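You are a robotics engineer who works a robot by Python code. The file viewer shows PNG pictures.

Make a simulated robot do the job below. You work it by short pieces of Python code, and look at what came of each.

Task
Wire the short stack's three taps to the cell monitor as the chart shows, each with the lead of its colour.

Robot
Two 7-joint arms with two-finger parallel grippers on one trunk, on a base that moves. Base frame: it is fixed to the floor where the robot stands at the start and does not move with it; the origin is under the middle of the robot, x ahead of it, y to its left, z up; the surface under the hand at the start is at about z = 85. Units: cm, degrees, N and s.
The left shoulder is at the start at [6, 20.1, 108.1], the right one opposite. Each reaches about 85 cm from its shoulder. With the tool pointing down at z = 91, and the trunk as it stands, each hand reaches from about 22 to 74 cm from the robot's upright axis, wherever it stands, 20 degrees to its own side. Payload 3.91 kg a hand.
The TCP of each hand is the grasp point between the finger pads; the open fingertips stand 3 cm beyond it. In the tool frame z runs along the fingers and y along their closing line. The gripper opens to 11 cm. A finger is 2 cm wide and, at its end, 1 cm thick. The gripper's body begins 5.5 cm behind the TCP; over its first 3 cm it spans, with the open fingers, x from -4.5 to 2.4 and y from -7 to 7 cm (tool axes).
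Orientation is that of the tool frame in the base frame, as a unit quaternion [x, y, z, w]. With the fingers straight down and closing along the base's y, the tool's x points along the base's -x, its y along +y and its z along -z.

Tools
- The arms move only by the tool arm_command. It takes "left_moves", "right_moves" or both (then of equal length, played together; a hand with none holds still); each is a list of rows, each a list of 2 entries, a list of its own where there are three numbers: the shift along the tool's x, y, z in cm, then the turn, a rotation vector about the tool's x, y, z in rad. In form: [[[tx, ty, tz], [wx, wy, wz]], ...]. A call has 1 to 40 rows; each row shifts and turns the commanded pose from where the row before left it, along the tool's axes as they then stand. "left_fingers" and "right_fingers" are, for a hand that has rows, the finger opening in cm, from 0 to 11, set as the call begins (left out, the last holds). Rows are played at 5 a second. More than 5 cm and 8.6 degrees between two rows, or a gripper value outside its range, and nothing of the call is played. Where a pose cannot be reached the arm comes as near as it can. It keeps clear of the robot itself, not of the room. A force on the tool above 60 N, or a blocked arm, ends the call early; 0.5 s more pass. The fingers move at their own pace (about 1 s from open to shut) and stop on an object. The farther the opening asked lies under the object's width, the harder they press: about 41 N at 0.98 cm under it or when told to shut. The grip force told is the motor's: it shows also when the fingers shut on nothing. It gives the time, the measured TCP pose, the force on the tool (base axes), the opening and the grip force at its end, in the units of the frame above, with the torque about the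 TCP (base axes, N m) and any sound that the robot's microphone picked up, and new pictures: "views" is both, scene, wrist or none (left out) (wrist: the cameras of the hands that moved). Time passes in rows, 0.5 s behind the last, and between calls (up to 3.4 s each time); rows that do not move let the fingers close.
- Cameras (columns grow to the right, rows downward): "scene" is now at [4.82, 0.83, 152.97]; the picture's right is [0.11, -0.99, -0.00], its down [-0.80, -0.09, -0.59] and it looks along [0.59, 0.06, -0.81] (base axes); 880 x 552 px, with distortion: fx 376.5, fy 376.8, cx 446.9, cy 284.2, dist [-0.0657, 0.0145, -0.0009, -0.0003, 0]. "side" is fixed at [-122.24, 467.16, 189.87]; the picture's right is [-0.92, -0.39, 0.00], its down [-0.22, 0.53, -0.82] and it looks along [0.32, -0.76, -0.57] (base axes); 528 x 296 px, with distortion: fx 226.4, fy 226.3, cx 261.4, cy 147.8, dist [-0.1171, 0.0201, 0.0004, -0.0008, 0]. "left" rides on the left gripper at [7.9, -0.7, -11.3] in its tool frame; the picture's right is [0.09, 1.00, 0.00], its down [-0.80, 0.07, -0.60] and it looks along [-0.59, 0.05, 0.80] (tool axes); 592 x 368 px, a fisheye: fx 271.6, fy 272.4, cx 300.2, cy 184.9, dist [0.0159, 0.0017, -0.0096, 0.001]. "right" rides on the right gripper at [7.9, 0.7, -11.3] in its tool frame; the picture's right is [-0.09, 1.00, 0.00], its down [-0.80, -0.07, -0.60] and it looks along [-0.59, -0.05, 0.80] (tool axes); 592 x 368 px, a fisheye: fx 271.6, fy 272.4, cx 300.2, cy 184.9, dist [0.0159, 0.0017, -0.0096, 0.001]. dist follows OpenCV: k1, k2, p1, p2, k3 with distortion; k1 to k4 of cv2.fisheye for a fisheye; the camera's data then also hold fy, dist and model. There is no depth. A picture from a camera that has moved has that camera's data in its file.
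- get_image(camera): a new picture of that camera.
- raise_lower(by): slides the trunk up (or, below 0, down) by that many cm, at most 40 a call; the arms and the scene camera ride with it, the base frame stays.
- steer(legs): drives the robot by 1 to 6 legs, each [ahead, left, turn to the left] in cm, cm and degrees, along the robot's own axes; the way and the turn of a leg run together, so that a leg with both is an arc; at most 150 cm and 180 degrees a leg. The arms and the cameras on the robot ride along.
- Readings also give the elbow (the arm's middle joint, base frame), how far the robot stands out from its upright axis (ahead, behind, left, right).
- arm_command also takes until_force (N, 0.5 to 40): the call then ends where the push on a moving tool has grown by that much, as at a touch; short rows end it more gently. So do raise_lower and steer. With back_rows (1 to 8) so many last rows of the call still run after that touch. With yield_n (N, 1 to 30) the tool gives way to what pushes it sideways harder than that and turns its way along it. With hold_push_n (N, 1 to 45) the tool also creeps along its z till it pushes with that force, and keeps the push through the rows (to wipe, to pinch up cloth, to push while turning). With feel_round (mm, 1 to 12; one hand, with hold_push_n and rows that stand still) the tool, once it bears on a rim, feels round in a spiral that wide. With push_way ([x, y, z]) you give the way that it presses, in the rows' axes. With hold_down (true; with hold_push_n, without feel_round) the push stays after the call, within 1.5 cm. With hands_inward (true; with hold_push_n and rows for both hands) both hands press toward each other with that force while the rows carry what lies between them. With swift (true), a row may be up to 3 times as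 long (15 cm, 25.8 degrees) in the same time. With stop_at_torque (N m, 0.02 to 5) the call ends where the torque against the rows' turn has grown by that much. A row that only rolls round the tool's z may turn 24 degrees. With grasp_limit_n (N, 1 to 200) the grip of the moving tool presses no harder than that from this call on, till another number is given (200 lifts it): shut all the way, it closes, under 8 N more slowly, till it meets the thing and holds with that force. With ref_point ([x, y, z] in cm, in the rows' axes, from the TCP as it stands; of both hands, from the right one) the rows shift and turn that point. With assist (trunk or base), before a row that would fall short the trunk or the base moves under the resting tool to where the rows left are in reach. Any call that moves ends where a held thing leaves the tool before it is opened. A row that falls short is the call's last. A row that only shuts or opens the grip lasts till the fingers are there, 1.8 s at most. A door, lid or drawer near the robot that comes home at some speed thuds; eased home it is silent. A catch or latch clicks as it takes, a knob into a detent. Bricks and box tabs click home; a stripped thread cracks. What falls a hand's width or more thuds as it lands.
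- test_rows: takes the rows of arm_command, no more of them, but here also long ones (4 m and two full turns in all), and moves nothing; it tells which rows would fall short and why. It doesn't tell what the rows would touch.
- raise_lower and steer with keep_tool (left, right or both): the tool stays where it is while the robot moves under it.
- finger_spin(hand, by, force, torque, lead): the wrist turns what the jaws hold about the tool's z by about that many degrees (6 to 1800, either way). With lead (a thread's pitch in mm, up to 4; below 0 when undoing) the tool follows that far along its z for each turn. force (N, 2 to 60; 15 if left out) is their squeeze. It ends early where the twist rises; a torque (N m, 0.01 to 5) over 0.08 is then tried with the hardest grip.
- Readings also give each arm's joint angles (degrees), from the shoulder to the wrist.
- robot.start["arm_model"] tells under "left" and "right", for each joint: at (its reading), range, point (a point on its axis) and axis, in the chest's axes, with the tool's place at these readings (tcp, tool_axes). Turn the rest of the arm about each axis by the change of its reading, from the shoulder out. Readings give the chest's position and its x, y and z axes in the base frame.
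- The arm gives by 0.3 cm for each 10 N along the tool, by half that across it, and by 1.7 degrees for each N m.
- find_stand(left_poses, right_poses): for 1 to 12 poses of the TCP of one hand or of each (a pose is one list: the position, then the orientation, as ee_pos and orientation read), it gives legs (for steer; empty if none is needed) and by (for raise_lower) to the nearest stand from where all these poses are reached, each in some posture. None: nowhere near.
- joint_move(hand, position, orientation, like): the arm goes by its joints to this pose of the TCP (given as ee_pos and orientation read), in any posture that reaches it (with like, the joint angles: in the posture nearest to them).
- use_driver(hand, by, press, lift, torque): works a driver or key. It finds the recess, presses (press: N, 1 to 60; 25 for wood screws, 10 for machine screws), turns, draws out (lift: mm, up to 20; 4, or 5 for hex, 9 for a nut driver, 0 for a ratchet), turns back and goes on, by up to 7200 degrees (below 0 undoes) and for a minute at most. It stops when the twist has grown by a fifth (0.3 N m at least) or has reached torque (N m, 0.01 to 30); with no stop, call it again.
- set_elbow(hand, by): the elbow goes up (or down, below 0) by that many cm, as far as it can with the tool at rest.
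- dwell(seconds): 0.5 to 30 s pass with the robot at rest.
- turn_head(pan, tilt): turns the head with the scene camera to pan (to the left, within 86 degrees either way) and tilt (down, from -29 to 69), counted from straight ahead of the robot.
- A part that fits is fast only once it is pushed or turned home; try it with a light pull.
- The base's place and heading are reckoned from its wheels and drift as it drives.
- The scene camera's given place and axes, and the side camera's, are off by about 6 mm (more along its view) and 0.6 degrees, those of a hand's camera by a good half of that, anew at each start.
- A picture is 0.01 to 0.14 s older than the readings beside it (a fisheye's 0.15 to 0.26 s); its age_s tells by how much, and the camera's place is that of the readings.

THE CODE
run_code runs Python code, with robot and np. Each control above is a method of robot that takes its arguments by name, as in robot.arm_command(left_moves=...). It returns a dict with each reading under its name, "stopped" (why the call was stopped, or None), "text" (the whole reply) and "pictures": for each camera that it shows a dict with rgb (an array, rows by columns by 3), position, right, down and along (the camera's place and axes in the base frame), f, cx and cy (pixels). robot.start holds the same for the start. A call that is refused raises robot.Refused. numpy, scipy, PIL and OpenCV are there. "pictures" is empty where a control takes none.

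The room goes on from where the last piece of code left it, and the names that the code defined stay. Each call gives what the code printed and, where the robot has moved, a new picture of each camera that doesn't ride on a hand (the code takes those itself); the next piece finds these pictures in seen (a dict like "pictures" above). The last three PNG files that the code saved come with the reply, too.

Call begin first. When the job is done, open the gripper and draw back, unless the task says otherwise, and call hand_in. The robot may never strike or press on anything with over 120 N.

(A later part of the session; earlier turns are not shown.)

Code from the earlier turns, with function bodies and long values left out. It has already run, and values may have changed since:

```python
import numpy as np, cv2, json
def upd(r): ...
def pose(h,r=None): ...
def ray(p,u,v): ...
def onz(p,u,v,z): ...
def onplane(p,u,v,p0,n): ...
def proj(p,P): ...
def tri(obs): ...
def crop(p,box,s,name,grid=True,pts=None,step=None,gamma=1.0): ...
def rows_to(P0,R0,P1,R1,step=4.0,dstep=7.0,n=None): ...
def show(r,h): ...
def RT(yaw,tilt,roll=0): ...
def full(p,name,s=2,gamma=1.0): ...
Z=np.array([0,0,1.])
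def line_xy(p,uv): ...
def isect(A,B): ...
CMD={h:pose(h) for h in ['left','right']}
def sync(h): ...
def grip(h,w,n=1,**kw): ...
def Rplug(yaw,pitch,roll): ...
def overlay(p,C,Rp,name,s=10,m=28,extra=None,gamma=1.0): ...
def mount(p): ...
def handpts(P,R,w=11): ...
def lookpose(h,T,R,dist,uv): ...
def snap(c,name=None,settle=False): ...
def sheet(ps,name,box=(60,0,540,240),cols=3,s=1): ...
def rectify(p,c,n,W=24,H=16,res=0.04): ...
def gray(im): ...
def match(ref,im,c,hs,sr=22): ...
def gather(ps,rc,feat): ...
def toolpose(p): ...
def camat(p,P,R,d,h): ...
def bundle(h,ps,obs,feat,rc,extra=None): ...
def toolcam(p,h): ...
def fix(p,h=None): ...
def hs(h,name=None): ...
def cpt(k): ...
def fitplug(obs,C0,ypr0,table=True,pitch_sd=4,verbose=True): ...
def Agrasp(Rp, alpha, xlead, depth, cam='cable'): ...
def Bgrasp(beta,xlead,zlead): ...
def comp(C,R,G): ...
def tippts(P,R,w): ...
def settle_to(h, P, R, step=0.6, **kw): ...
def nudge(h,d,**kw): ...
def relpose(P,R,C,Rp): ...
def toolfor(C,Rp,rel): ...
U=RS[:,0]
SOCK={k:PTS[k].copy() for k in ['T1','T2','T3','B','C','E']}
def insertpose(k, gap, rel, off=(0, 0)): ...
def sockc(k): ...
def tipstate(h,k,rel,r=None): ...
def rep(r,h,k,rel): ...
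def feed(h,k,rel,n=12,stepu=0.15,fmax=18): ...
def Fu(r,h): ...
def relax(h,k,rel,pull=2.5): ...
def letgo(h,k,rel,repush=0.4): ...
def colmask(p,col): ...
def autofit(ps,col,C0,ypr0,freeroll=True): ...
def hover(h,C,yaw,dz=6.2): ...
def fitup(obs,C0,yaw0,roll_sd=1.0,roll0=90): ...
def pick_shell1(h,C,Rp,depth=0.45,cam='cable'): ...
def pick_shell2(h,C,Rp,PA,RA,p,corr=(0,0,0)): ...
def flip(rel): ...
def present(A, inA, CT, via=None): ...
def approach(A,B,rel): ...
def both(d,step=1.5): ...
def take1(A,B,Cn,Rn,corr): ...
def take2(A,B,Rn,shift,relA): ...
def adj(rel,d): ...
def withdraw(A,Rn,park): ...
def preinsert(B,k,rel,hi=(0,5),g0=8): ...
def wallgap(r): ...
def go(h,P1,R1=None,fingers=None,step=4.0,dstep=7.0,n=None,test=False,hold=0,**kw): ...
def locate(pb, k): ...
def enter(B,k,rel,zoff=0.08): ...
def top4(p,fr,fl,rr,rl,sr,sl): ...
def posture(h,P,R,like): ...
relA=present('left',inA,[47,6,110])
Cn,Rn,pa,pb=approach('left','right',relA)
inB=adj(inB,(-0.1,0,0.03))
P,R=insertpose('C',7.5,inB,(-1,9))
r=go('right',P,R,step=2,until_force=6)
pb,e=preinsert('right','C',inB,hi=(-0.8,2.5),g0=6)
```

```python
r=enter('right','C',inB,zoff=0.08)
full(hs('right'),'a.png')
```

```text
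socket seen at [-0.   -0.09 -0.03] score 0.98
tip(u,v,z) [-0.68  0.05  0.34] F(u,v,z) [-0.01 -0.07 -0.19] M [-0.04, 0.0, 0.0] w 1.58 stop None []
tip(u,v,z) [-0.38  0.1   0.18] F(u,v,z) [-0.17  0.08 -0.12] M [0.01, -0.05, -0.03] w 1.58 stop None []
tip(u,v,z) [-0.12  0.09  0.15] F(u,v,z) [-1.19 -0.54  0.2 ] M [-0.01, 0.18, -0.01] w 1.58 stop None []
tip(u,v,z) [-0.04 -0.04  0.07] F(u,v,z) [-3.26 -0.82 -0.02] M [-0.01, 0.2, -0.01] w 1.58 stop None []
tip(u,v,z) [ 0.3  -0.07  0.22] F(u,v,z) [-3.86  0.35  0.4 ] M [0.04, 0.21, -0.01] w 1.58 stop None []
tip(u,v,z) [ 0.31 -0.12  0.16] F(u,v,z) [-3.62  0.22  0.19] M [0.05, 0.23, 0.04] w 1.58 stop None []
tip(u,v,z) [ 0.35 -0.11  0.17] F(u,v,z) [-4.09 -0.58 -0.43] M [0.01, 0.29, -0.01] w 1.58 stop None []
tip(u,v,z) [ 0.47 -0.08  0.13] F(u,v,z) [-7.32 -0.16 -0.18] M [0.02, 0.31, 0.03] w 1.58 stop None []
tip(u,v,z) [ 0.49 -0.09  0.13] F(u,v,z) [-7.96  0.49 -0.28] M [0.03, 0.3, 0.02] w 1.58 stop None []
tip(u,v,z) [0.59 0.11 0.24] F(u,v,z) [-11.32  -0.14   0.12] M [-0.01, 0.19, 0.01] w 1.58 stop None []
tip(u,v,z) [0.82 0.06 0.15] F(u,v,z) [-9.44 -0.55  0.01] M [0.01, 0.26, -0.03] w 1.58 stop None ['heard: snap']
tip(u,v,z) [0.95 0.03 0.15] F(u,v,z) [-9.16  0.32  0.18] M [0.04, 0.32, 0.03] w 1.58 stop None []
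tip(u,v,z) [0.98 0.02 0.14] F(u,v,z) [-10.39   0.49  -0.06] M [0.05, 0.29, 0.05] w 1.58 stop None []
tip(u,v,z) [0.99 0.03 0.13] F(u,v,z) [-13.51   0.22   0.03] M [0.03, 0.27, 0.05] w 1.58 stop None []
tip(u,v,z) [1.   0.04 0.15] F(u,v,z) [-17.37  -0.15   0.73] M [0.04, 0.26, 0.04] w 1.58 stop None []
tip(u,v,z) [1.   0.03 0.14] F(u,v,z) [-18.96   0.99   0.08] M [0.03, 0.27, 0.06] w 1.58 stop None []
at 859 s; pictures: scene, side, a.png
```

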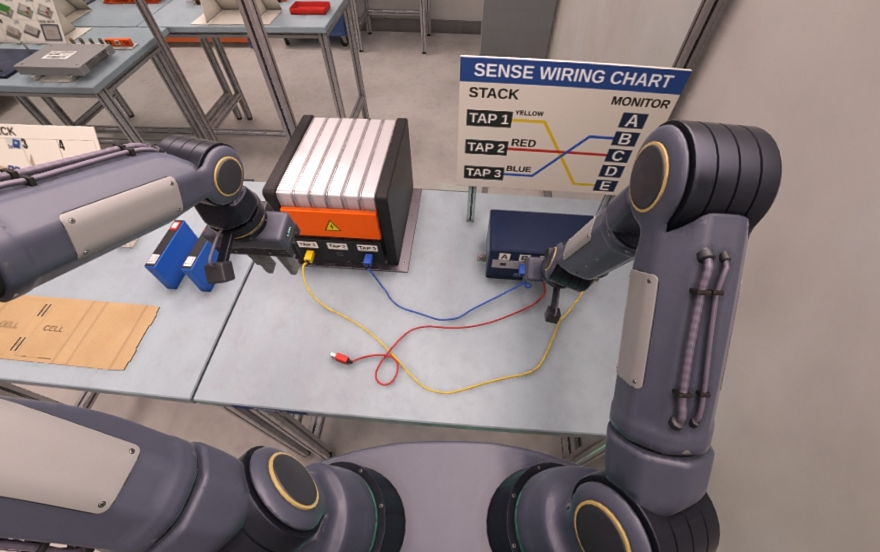

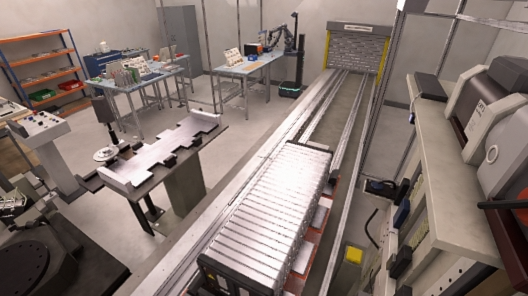

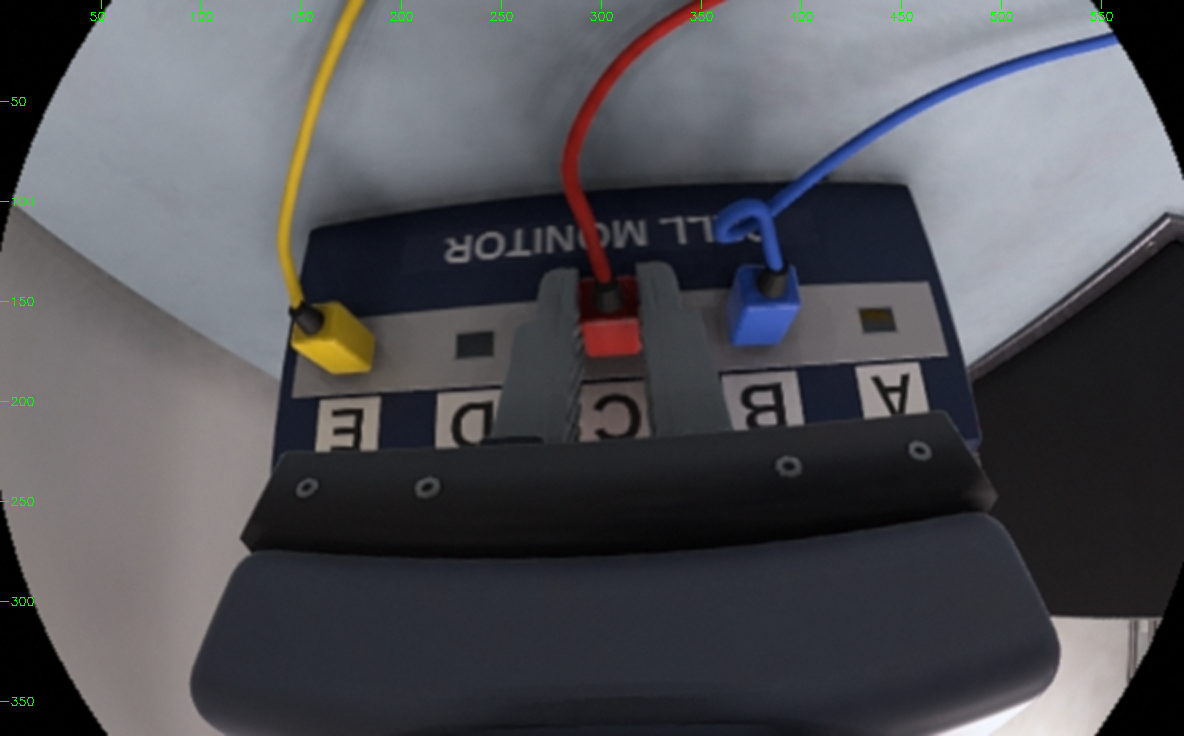

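```python
r=relax('right','C',inB,pull=2.0)
r=letgo('right','C',inB,repush=0.35)
r=nudge('right',-4*U+3*Z,step=1.5,hold=1,until_force=5); show(r,'right')
p=hs('right'); full(p,'a.png'); crop(p,(170,20,450,200),4,'b.png',gamma=0.8)
```

```text
tip(u,v,z) [1.   0.01 0.15] F(u,v,z) [-10.3  -1.1   0.1] M [0.02, 0.19, 0.06] w 1.58 stop None []
tip(u,v,z) [1.   0.01 0.15] F(u,v,z) [-7.4   0.32  0.1 ] M [0.0, 0.25, 0.07] w 1.58 stop None []
tip(u,v,z) [1.   0.02 0.15] F(u,v,z) [-4.51 -0.46 -0.22] M [0.04, 0.23, 0.02] w 1.58 stop None []
tip(u,v,z) [0.99 0.02 0.14] F(u,v,z) [-2.71 -0.57 -0.11] M [0.03, 0.27, 0.05] w 1.58 stop None []
tip(u,v,z) [1.   0.01 0.14] F(u,v,z) [ 1.51 -0.27 -1.58] M [0.01, 0.22, 0.06] w 1.58 stop None []
tip(u,v,z) [0.99 0.04 0.15] F(u,v,z) [ 4.16 -0.45 -1.86] M [0.02, 0.19, 0.01] w 1.58 stop None []
tip(u,v,z) [0.99 0.03 0.15] F(u,v,z) [-4.64 -0.51 -0.65] M [0.03, 0.26, 0.0] w 1.58 stop None []
tip(u,v,z) [0.98 0.05 0.17] F(u,v,z) [-0.12 -0.05 -0.67] M [0.01, 0.01, 0.01] w 2.88 stop None []
right pos [55.31, -16.11, 96.64] q [0.033, 0.952, -0.014, 0.303] F [-1.2, 0.5, 0.3] M [0.01, -0.02, 0.02] w 2.88 gf 0.0 stopped None t 870.6
right pos [51.45, -15.95, 99.54] q [0.034, 0.952, -0.014, 0.303] F [-0.5, -0.6, 0.8] M [-0.01, -0.01, 0.02] w 2.88 gf 0.1 stopped None t 873.5
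at 874 s; pictures: scene, side, a.png, b.png
```

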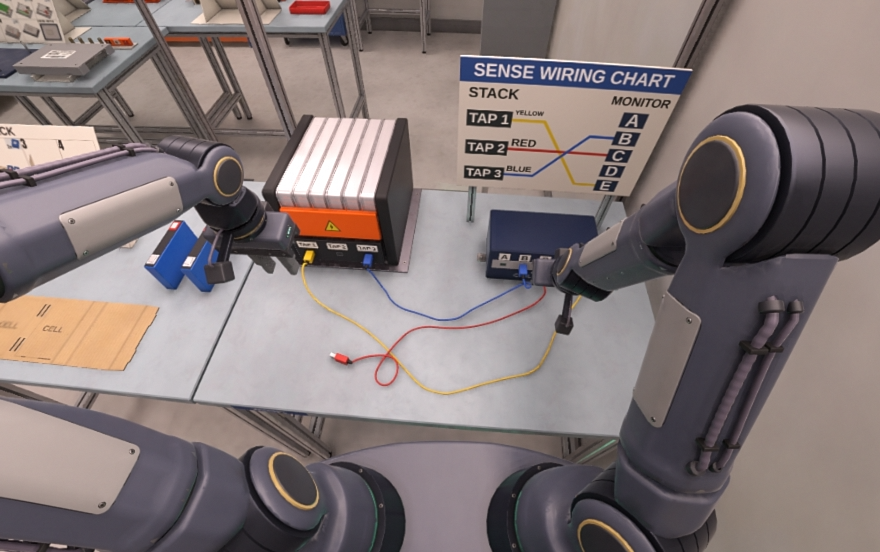

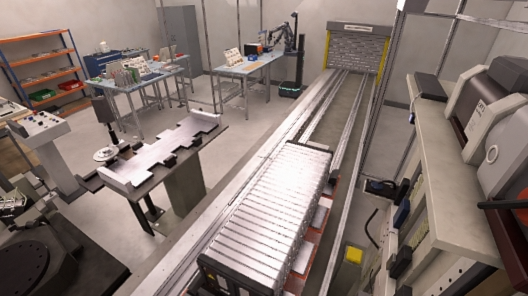

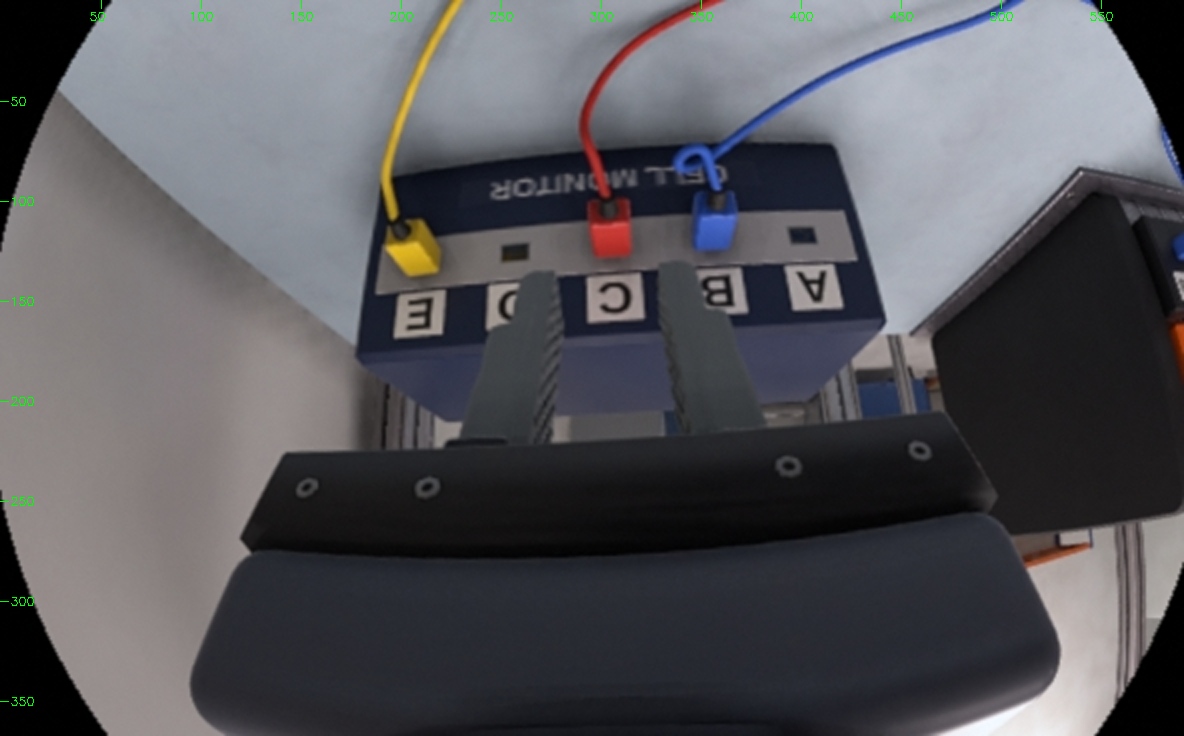

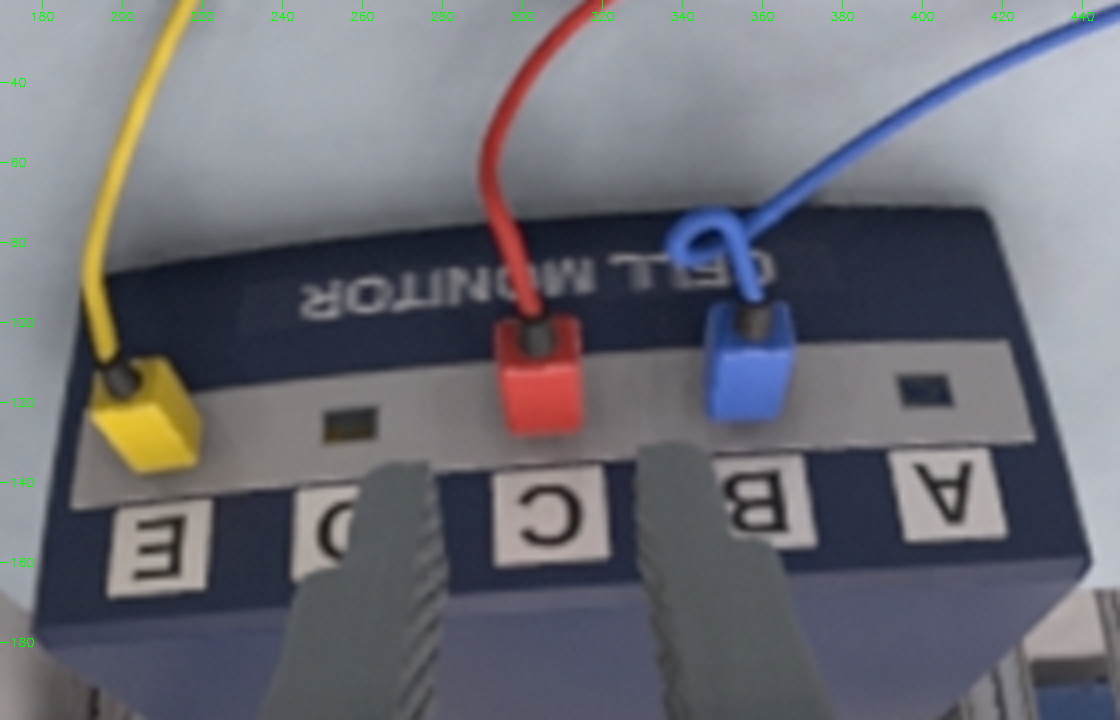

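```python
sync('left'); print(go('left',[42,46,114],RT(-4,10),test=True)['text'])
r=go('left',[42,46,114],RT(-4,10),step=2.5); show(r,'left')
r=go('right',[45,-8,106],RT(10,10),step=2.5); show(r,'right'); print(r['right_joint angles'],r['right_elbow'],wallgap(r))
ps=snap('scene',settle=True)
crop(ps,(310,310,440,400),8,'a.png')
```

```text
every row is in reach
left pos [42.28, 45.68, 114.03] q [0.035, 0.995, -0.001, 0.09] F [-0.1, 0.4, 0.8] M [0.01, 0.03, -0.01] w 2.98 gf 0.0 stopped None t 876.3
right pos [44.82, -8.05, 106.43] q [-0.087, 0.992, 0.004, 0.089] F [-0.4, 0.2, 0.4] M [0.0, 0.03, -0.02] w 2.88 gf 0.1 stopped None t 879.8
[-65.3, 36.2, -62.6, 115.0, 18.1, 40.1, -14.5] [17.07, -7.55, 146.33] 21.85
at 880 s; pictures: scene, side, a.png
```

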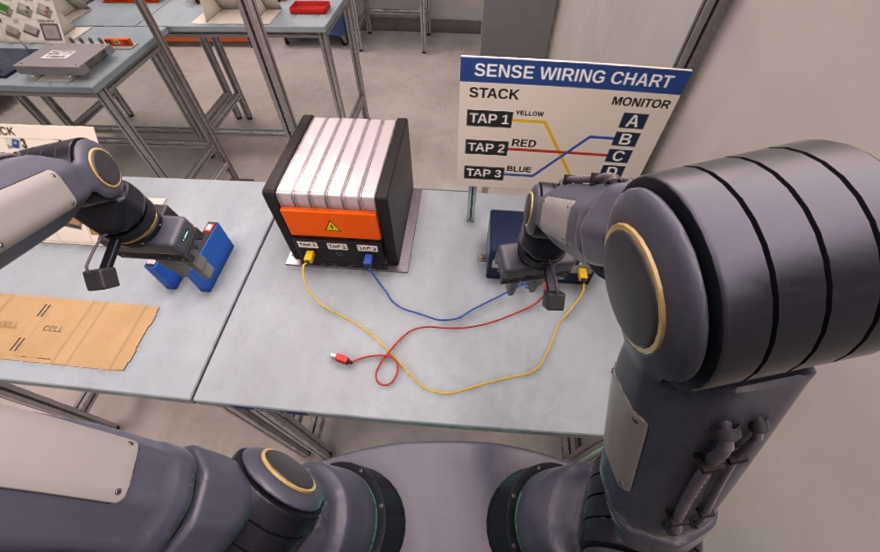

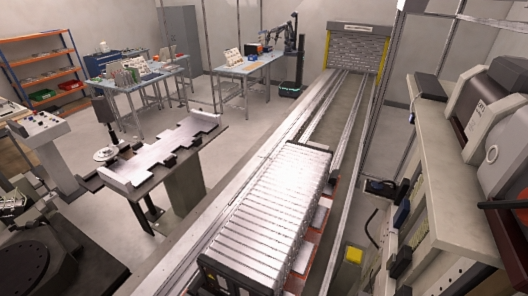

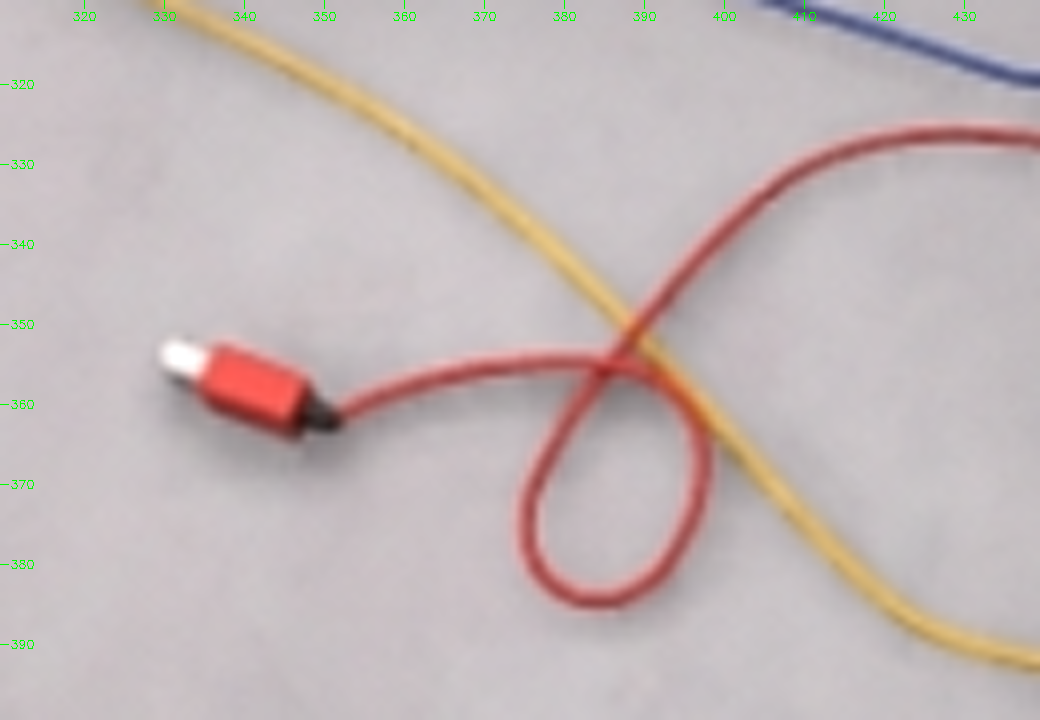

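```python
a=onz(ps,330,353.5,86.2); b=onz(ps,351.5,361.5,86.0); c=onz(ps,341.5,357,86.6)
yaw=np.degrees(np.arctan2(*(a-b)[[1,0]])); print(a,b,c,yaw)
for k,(u,v) in dict(B=(522,270),T3=(368,260),T1=(308,257)).items():
    print(k,proj(ps,SOCK[k]-1.4*U))
P,R=hover('right',c,yaw); print(P)
sync('right')
print(go('right',P+8*Z,R,test=True)['text'])
print(robot.test_rows(right_moves=rows_to(*CMD['right'],P+8*Z,R,4)+rows_to(P+8*Z,R,P-6*Z,R,4))['text'])
```

```text
[40.29 29.9  86.2 ] [38.63 25.12 86.  ] [39.35 27.2  86.6 ] 70.86317927892395
B [[522.95 270.27]]
T3 [[368.55 261.28]]
T1 [[309.82 257.68]]
[39.85 28.62 92.  ]
every row is in reach
every row is in reach
at 880 s; pictures: scene, side
```

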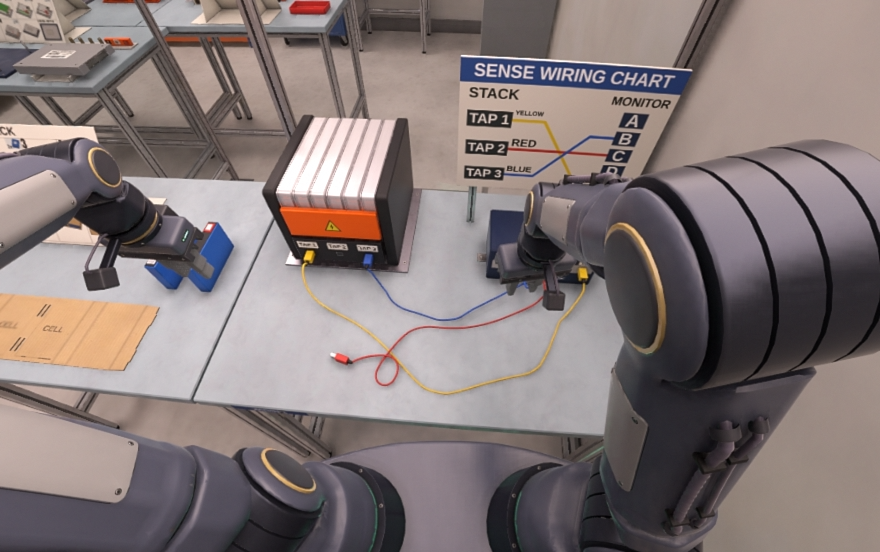

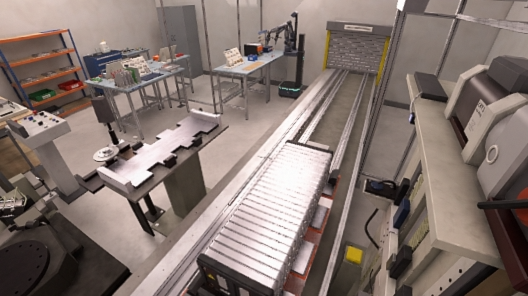

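```python
r=upd(robot.set_elbow(hand='right',by=-6)); print(r['right_joint angles'],r['right_elbow'],wallgap(r),r['stopped'])
sync('right')
r=go('right',[42,10,104],RT(40,3),step=2.5,fingers=3.0); show(r,'right'); print(r['right_joint angles'],r['right_elbow'],wallgap(r))
r=go('right',P+6*Z,R,step=2.5); show(r,'right'); print(r['right_joint angles'],r['right_elbow'],wallgap(r))
r=go('right',P,R,step=1.5,hold=2,until_force=5); show(r,'right')
p=hs('right'); full(p,'a.png'); crop(p,(250,55,350,175),9,'b.png')
```

```text
[-73.8, 58.1, -85.4, 115.0, 51.3, 54.5, -42.4] [16.9, 4.62, 141.04] 22.15 None
right pos [41.84, 9.74, 103.96] q [-0.341, 0.94, 0.009, 0.024] F [-0.7, -0.3, 0.3] M [-0.02, 0.01, 0.01] w 2.99 gf 0.1 stopped None t 885.0
[-82.6, 66.5, -69.2, 101.0, 49.4, 62.5, -41.3] [12.55, 9.07, 137.6] 22.450000000000003
right pos [39.74, 28.55, 97.84] q [-0.581, 0.813, -0.015, -0.022] F [0.3, -1.0, -0.3] M [-0.03, -0.02, 0.0] w 2.99 gf 0.1 stopped None t 889.0
[-79.7, 84.0, -54.5, 65.9, 45.8, 72.1, -40.2] [14.6, 14.44, 129.09] 22.450000000000003
right pos [39.57, 28.5, 92.01] q [-0.58, 0.814, -0.015, -0.022] F [0.0, 0.2, -0.6] M [-0.03, 0.0, 0.01] w 2.99 gf 0.1 stopped None t 892.3
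at 893 s; pictures: scene, side, a.png, b.png
```

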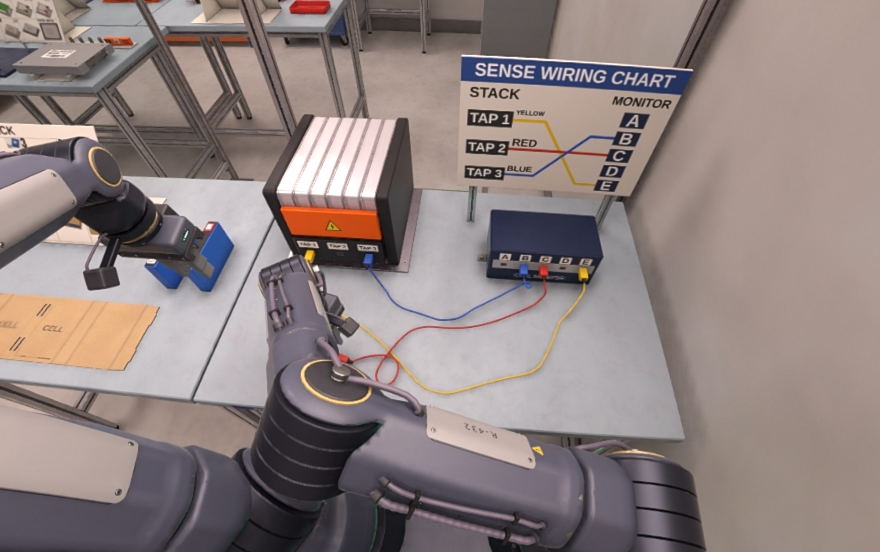

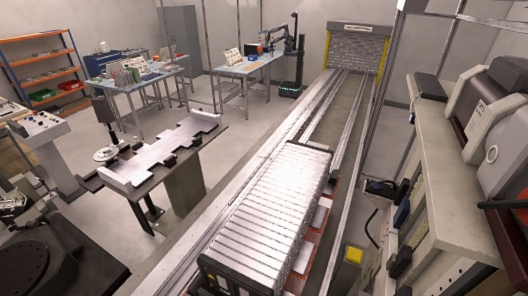

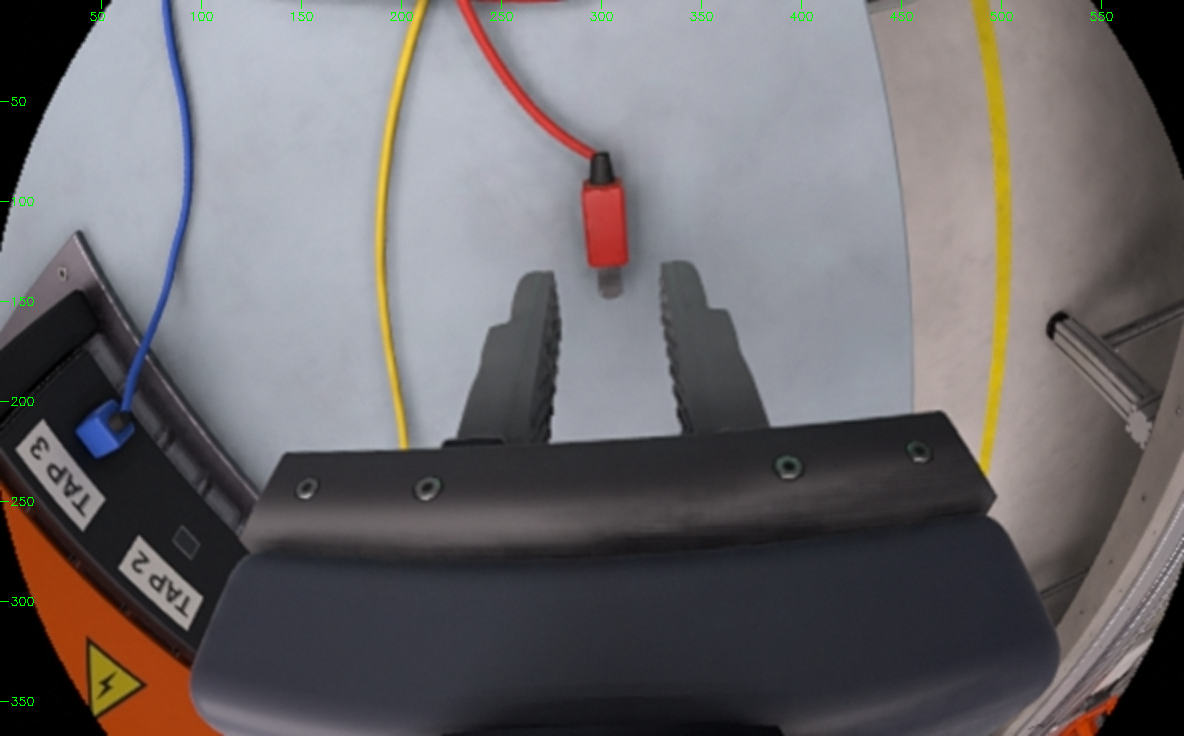

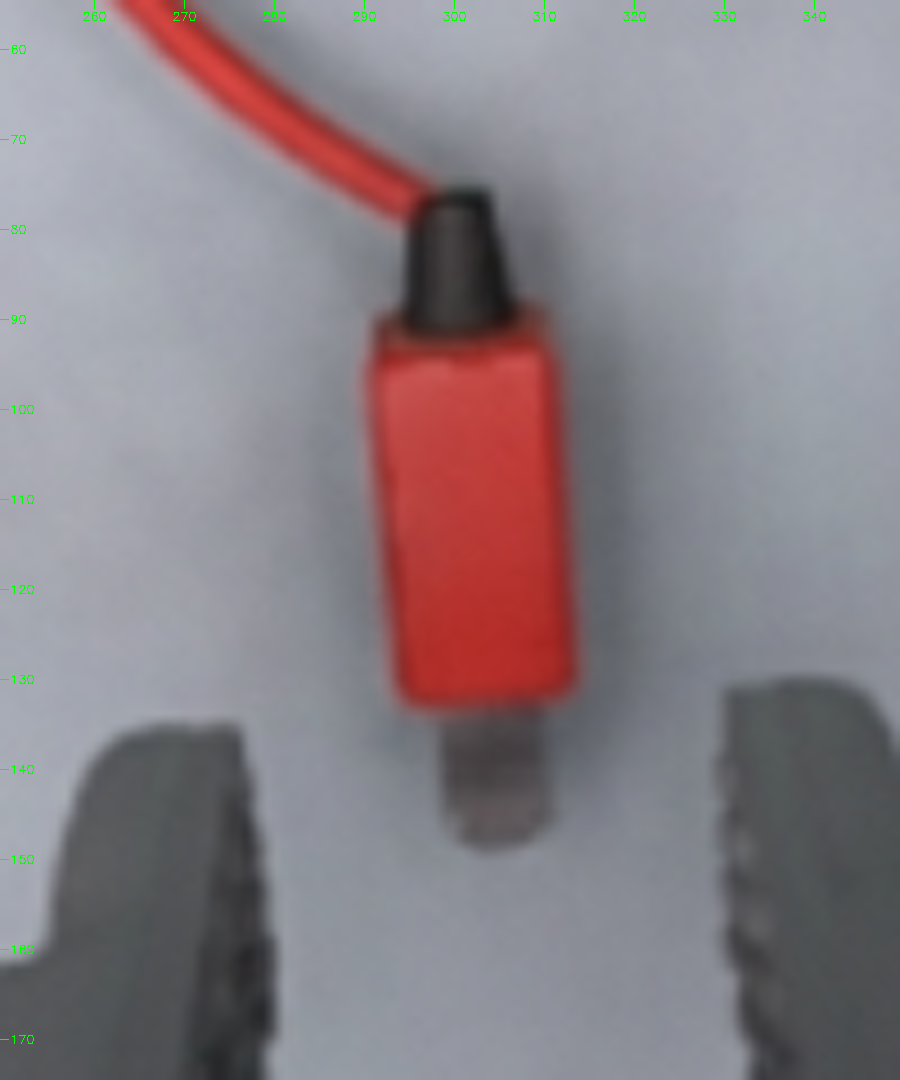

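```python
C,Rp,ang=fitup(top4(p,(293.8,133.8),(313.7,132.3),(290.2,94.3),(311.5,92.5),(299.2,149.5),(311,148.7)),c[:2],yaw)
overlay(p,C,Rp,'c.png',m=25,s=8)
PA,RA,p=pick_shell1('right',C,Rp)
```

```text
fit [39.15 27.12 85.8 ] [70.41 90.04] rms 0.62
low 85.25
right pos [40.1, 29.78, 88.34] q [-0.577, 0.816, -0.019, -0.022] F [-0.5, -0.4, -0.8] M [0.0, 0.01, 0.02] w 1.87 gf 0.0 stopped None t 895.7
err [ 0.11 -0.1   0.02]
at 896 s; pictures: scene, side, c.png, a.png
```

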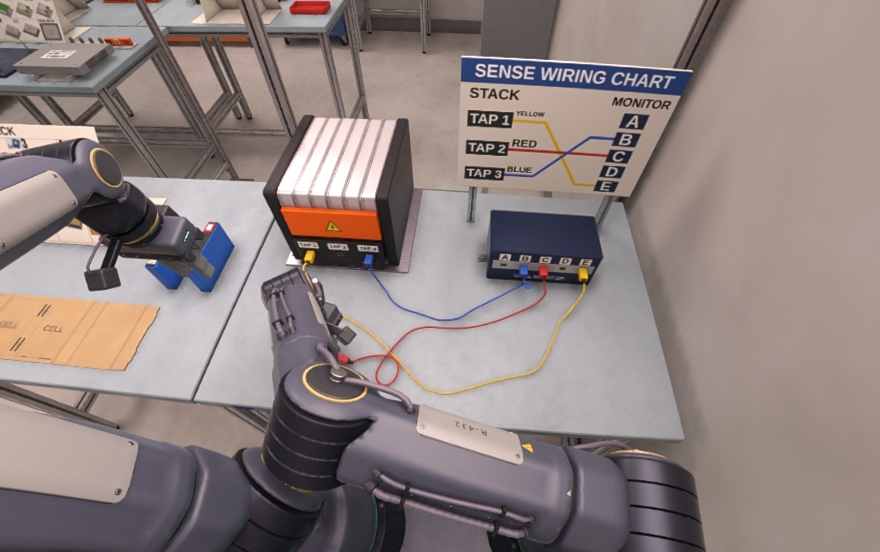

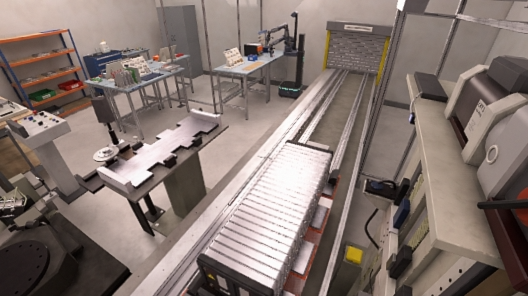

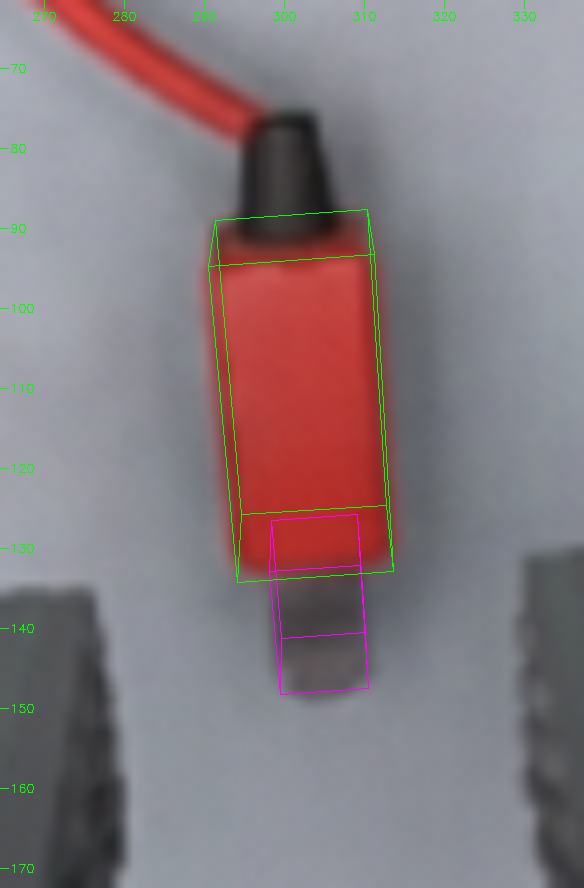

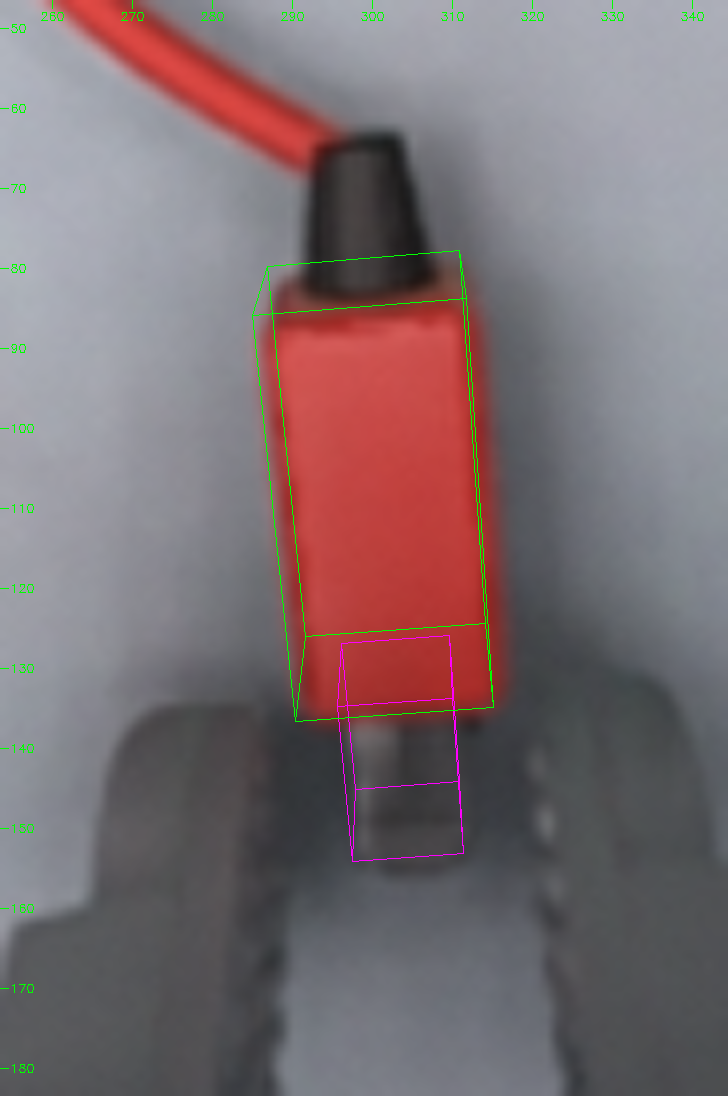

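```python
inA,p=pick_shell2('right',C,Rp,PA,RA,p,corr=(0.12,0,-0.08))
```

```text
right pos [39.9, 29.84, 88.39] q [-0.576, 0.817, -0.018, -0.024] F [0.0, 0.3, 0.3] M [0.0, 0.02, -0.02] w 0.7 gf 30.0 stopped None t 898.9
right pos [39.92, 29.83, 91.43] q [-0.576, 0.817, -0.018, -0.024] F [-0.1, 0.1, 0.2] M [0.0, 0.02, -0.01] w 0.7 gf 30.1 stopped None t 900.5
at 901 s; pictures: scene, side, b.png
```

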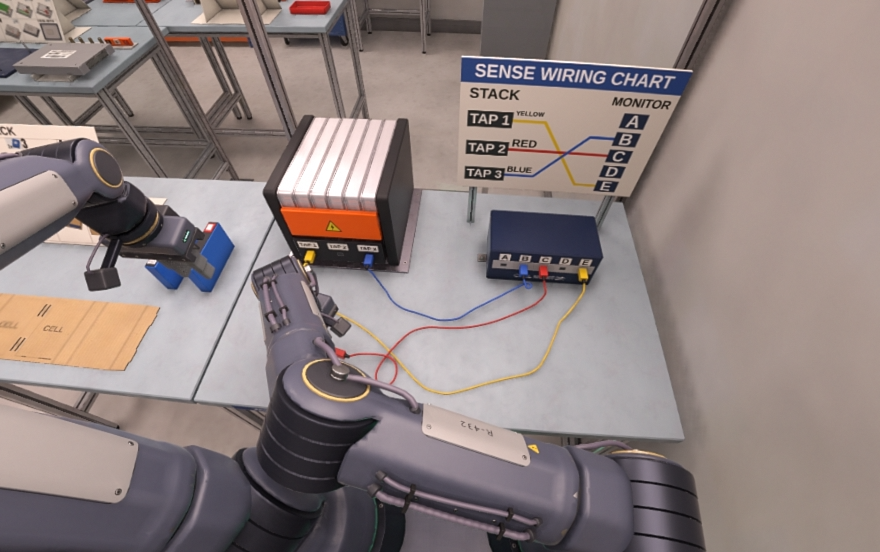

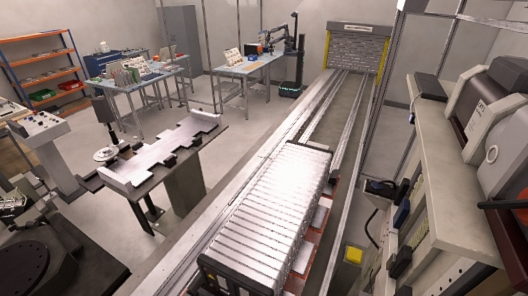

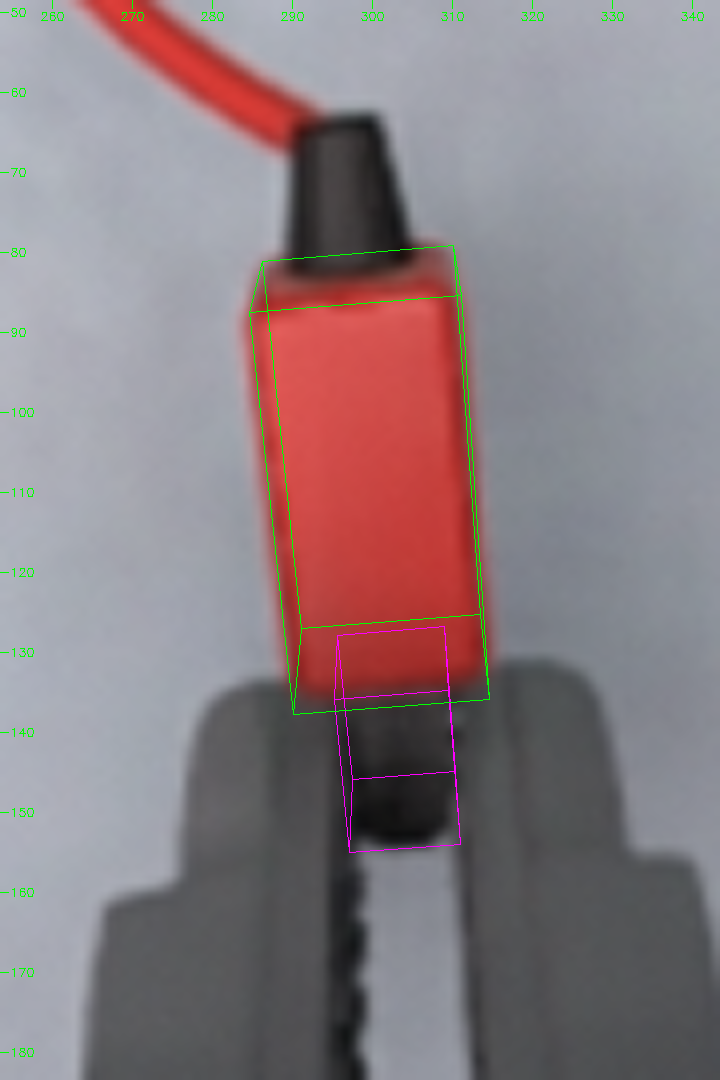

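```python
r=nudge('right',[1,-4,9],step=1.5,until_force=5); show(r,'right')
print(go('right',[45,14,108],RT(25,-3),test=True)['text'])
r=go('right',[45,14,108],RT(25,-3),step=1.5,hold=2); show(r,'right'); print(r['right_joint angles'],r['right_elbow'],wallgap(r))
p=hs('right'); full(p,'a.png'); overlay(p,*comp(*p['tool'],inA),'b.png',m=30,s=6)
```

```text
right pos [40.92, 25.89, 100.47] q [-0.577, 0.816, -0.018, -0.023] F [-0.7, 0.8, 0.4] M [-0.02, 0.0, 0.0] w 0.7 gf 30.6 stopped None t 905.8
every row is in reach
right pos [44.69, 14.18, 108.11] q [-0.217, 0.976, -0.008, -0.025] F [0.0, -0.1, -0.9] M [0.01, -0.03, 0.03] w 0.7 gf 30.1 stopped None t 910.3
[-77.9, 71.2, -71.6, 81.5, 46.3, 80.0, -17.3] [15.43, 10.61, 135.56] 22.35
at 911 s; pictures: scene, side, a.png, b.png
```

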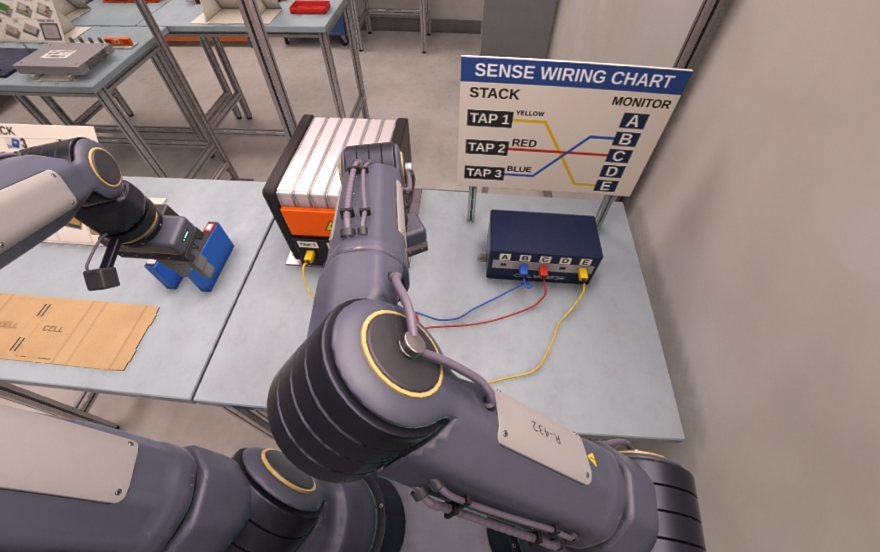

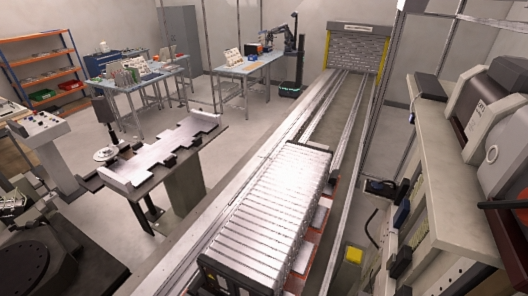

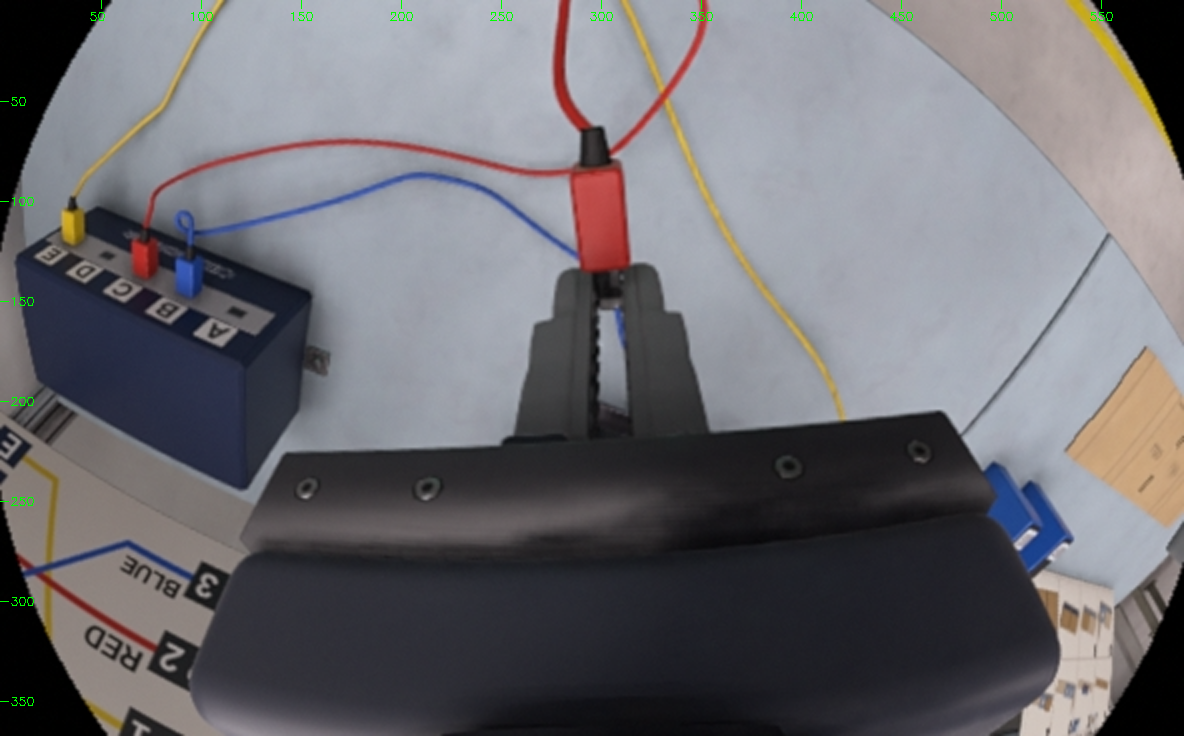

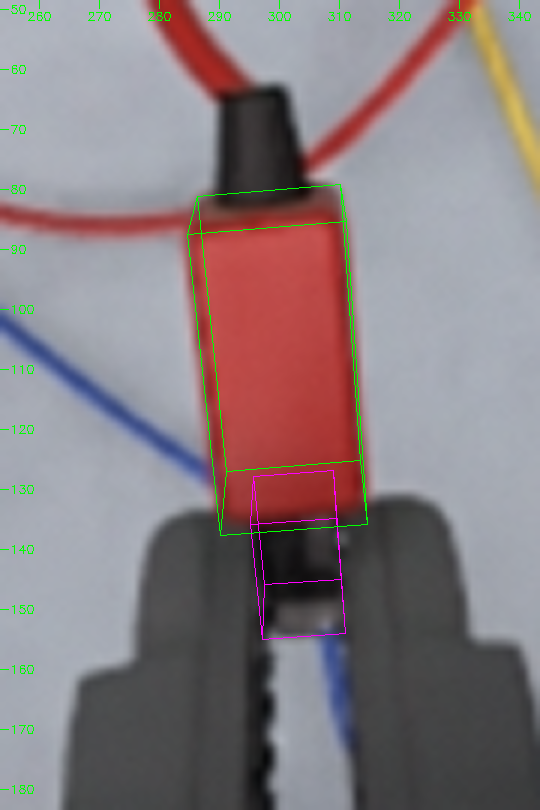

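```python
r=upd(robot.set_elbow(hand='right',by=8)); print(r['right_joint angles'],r['right_elbow'],wallgap(r),r['stopped'])
sync('right')
relA=present('right',inA,[47,12,108])
p=hs('right'); full(p,'a.png'); overlay(p,*comp(*p['tool'],inA),'b.png',m=30,s=6)
```

```text
[-62.9, 53.2, -35.8, 81.3, 13.0, 67.8, 4.7] [21.19, 0.64, 142.07] 21.75 None
every row is in reach
right pos [49.58, 9.94, 109.73] q [0.024, 0.922, 0.385, -0.009] F [-0.6, 0.0, -1.1] M [-0.01, -0.04, -0.02] w 0.7 gf 29.9 stopped None t 916.6
[-32.1, 38.1, -20.1, 97.4, 50.5, 50.1, -14.9] [26.8, -14.02, 143.42]
at 917 s; pictures: scene, side, a.png, b.png
```

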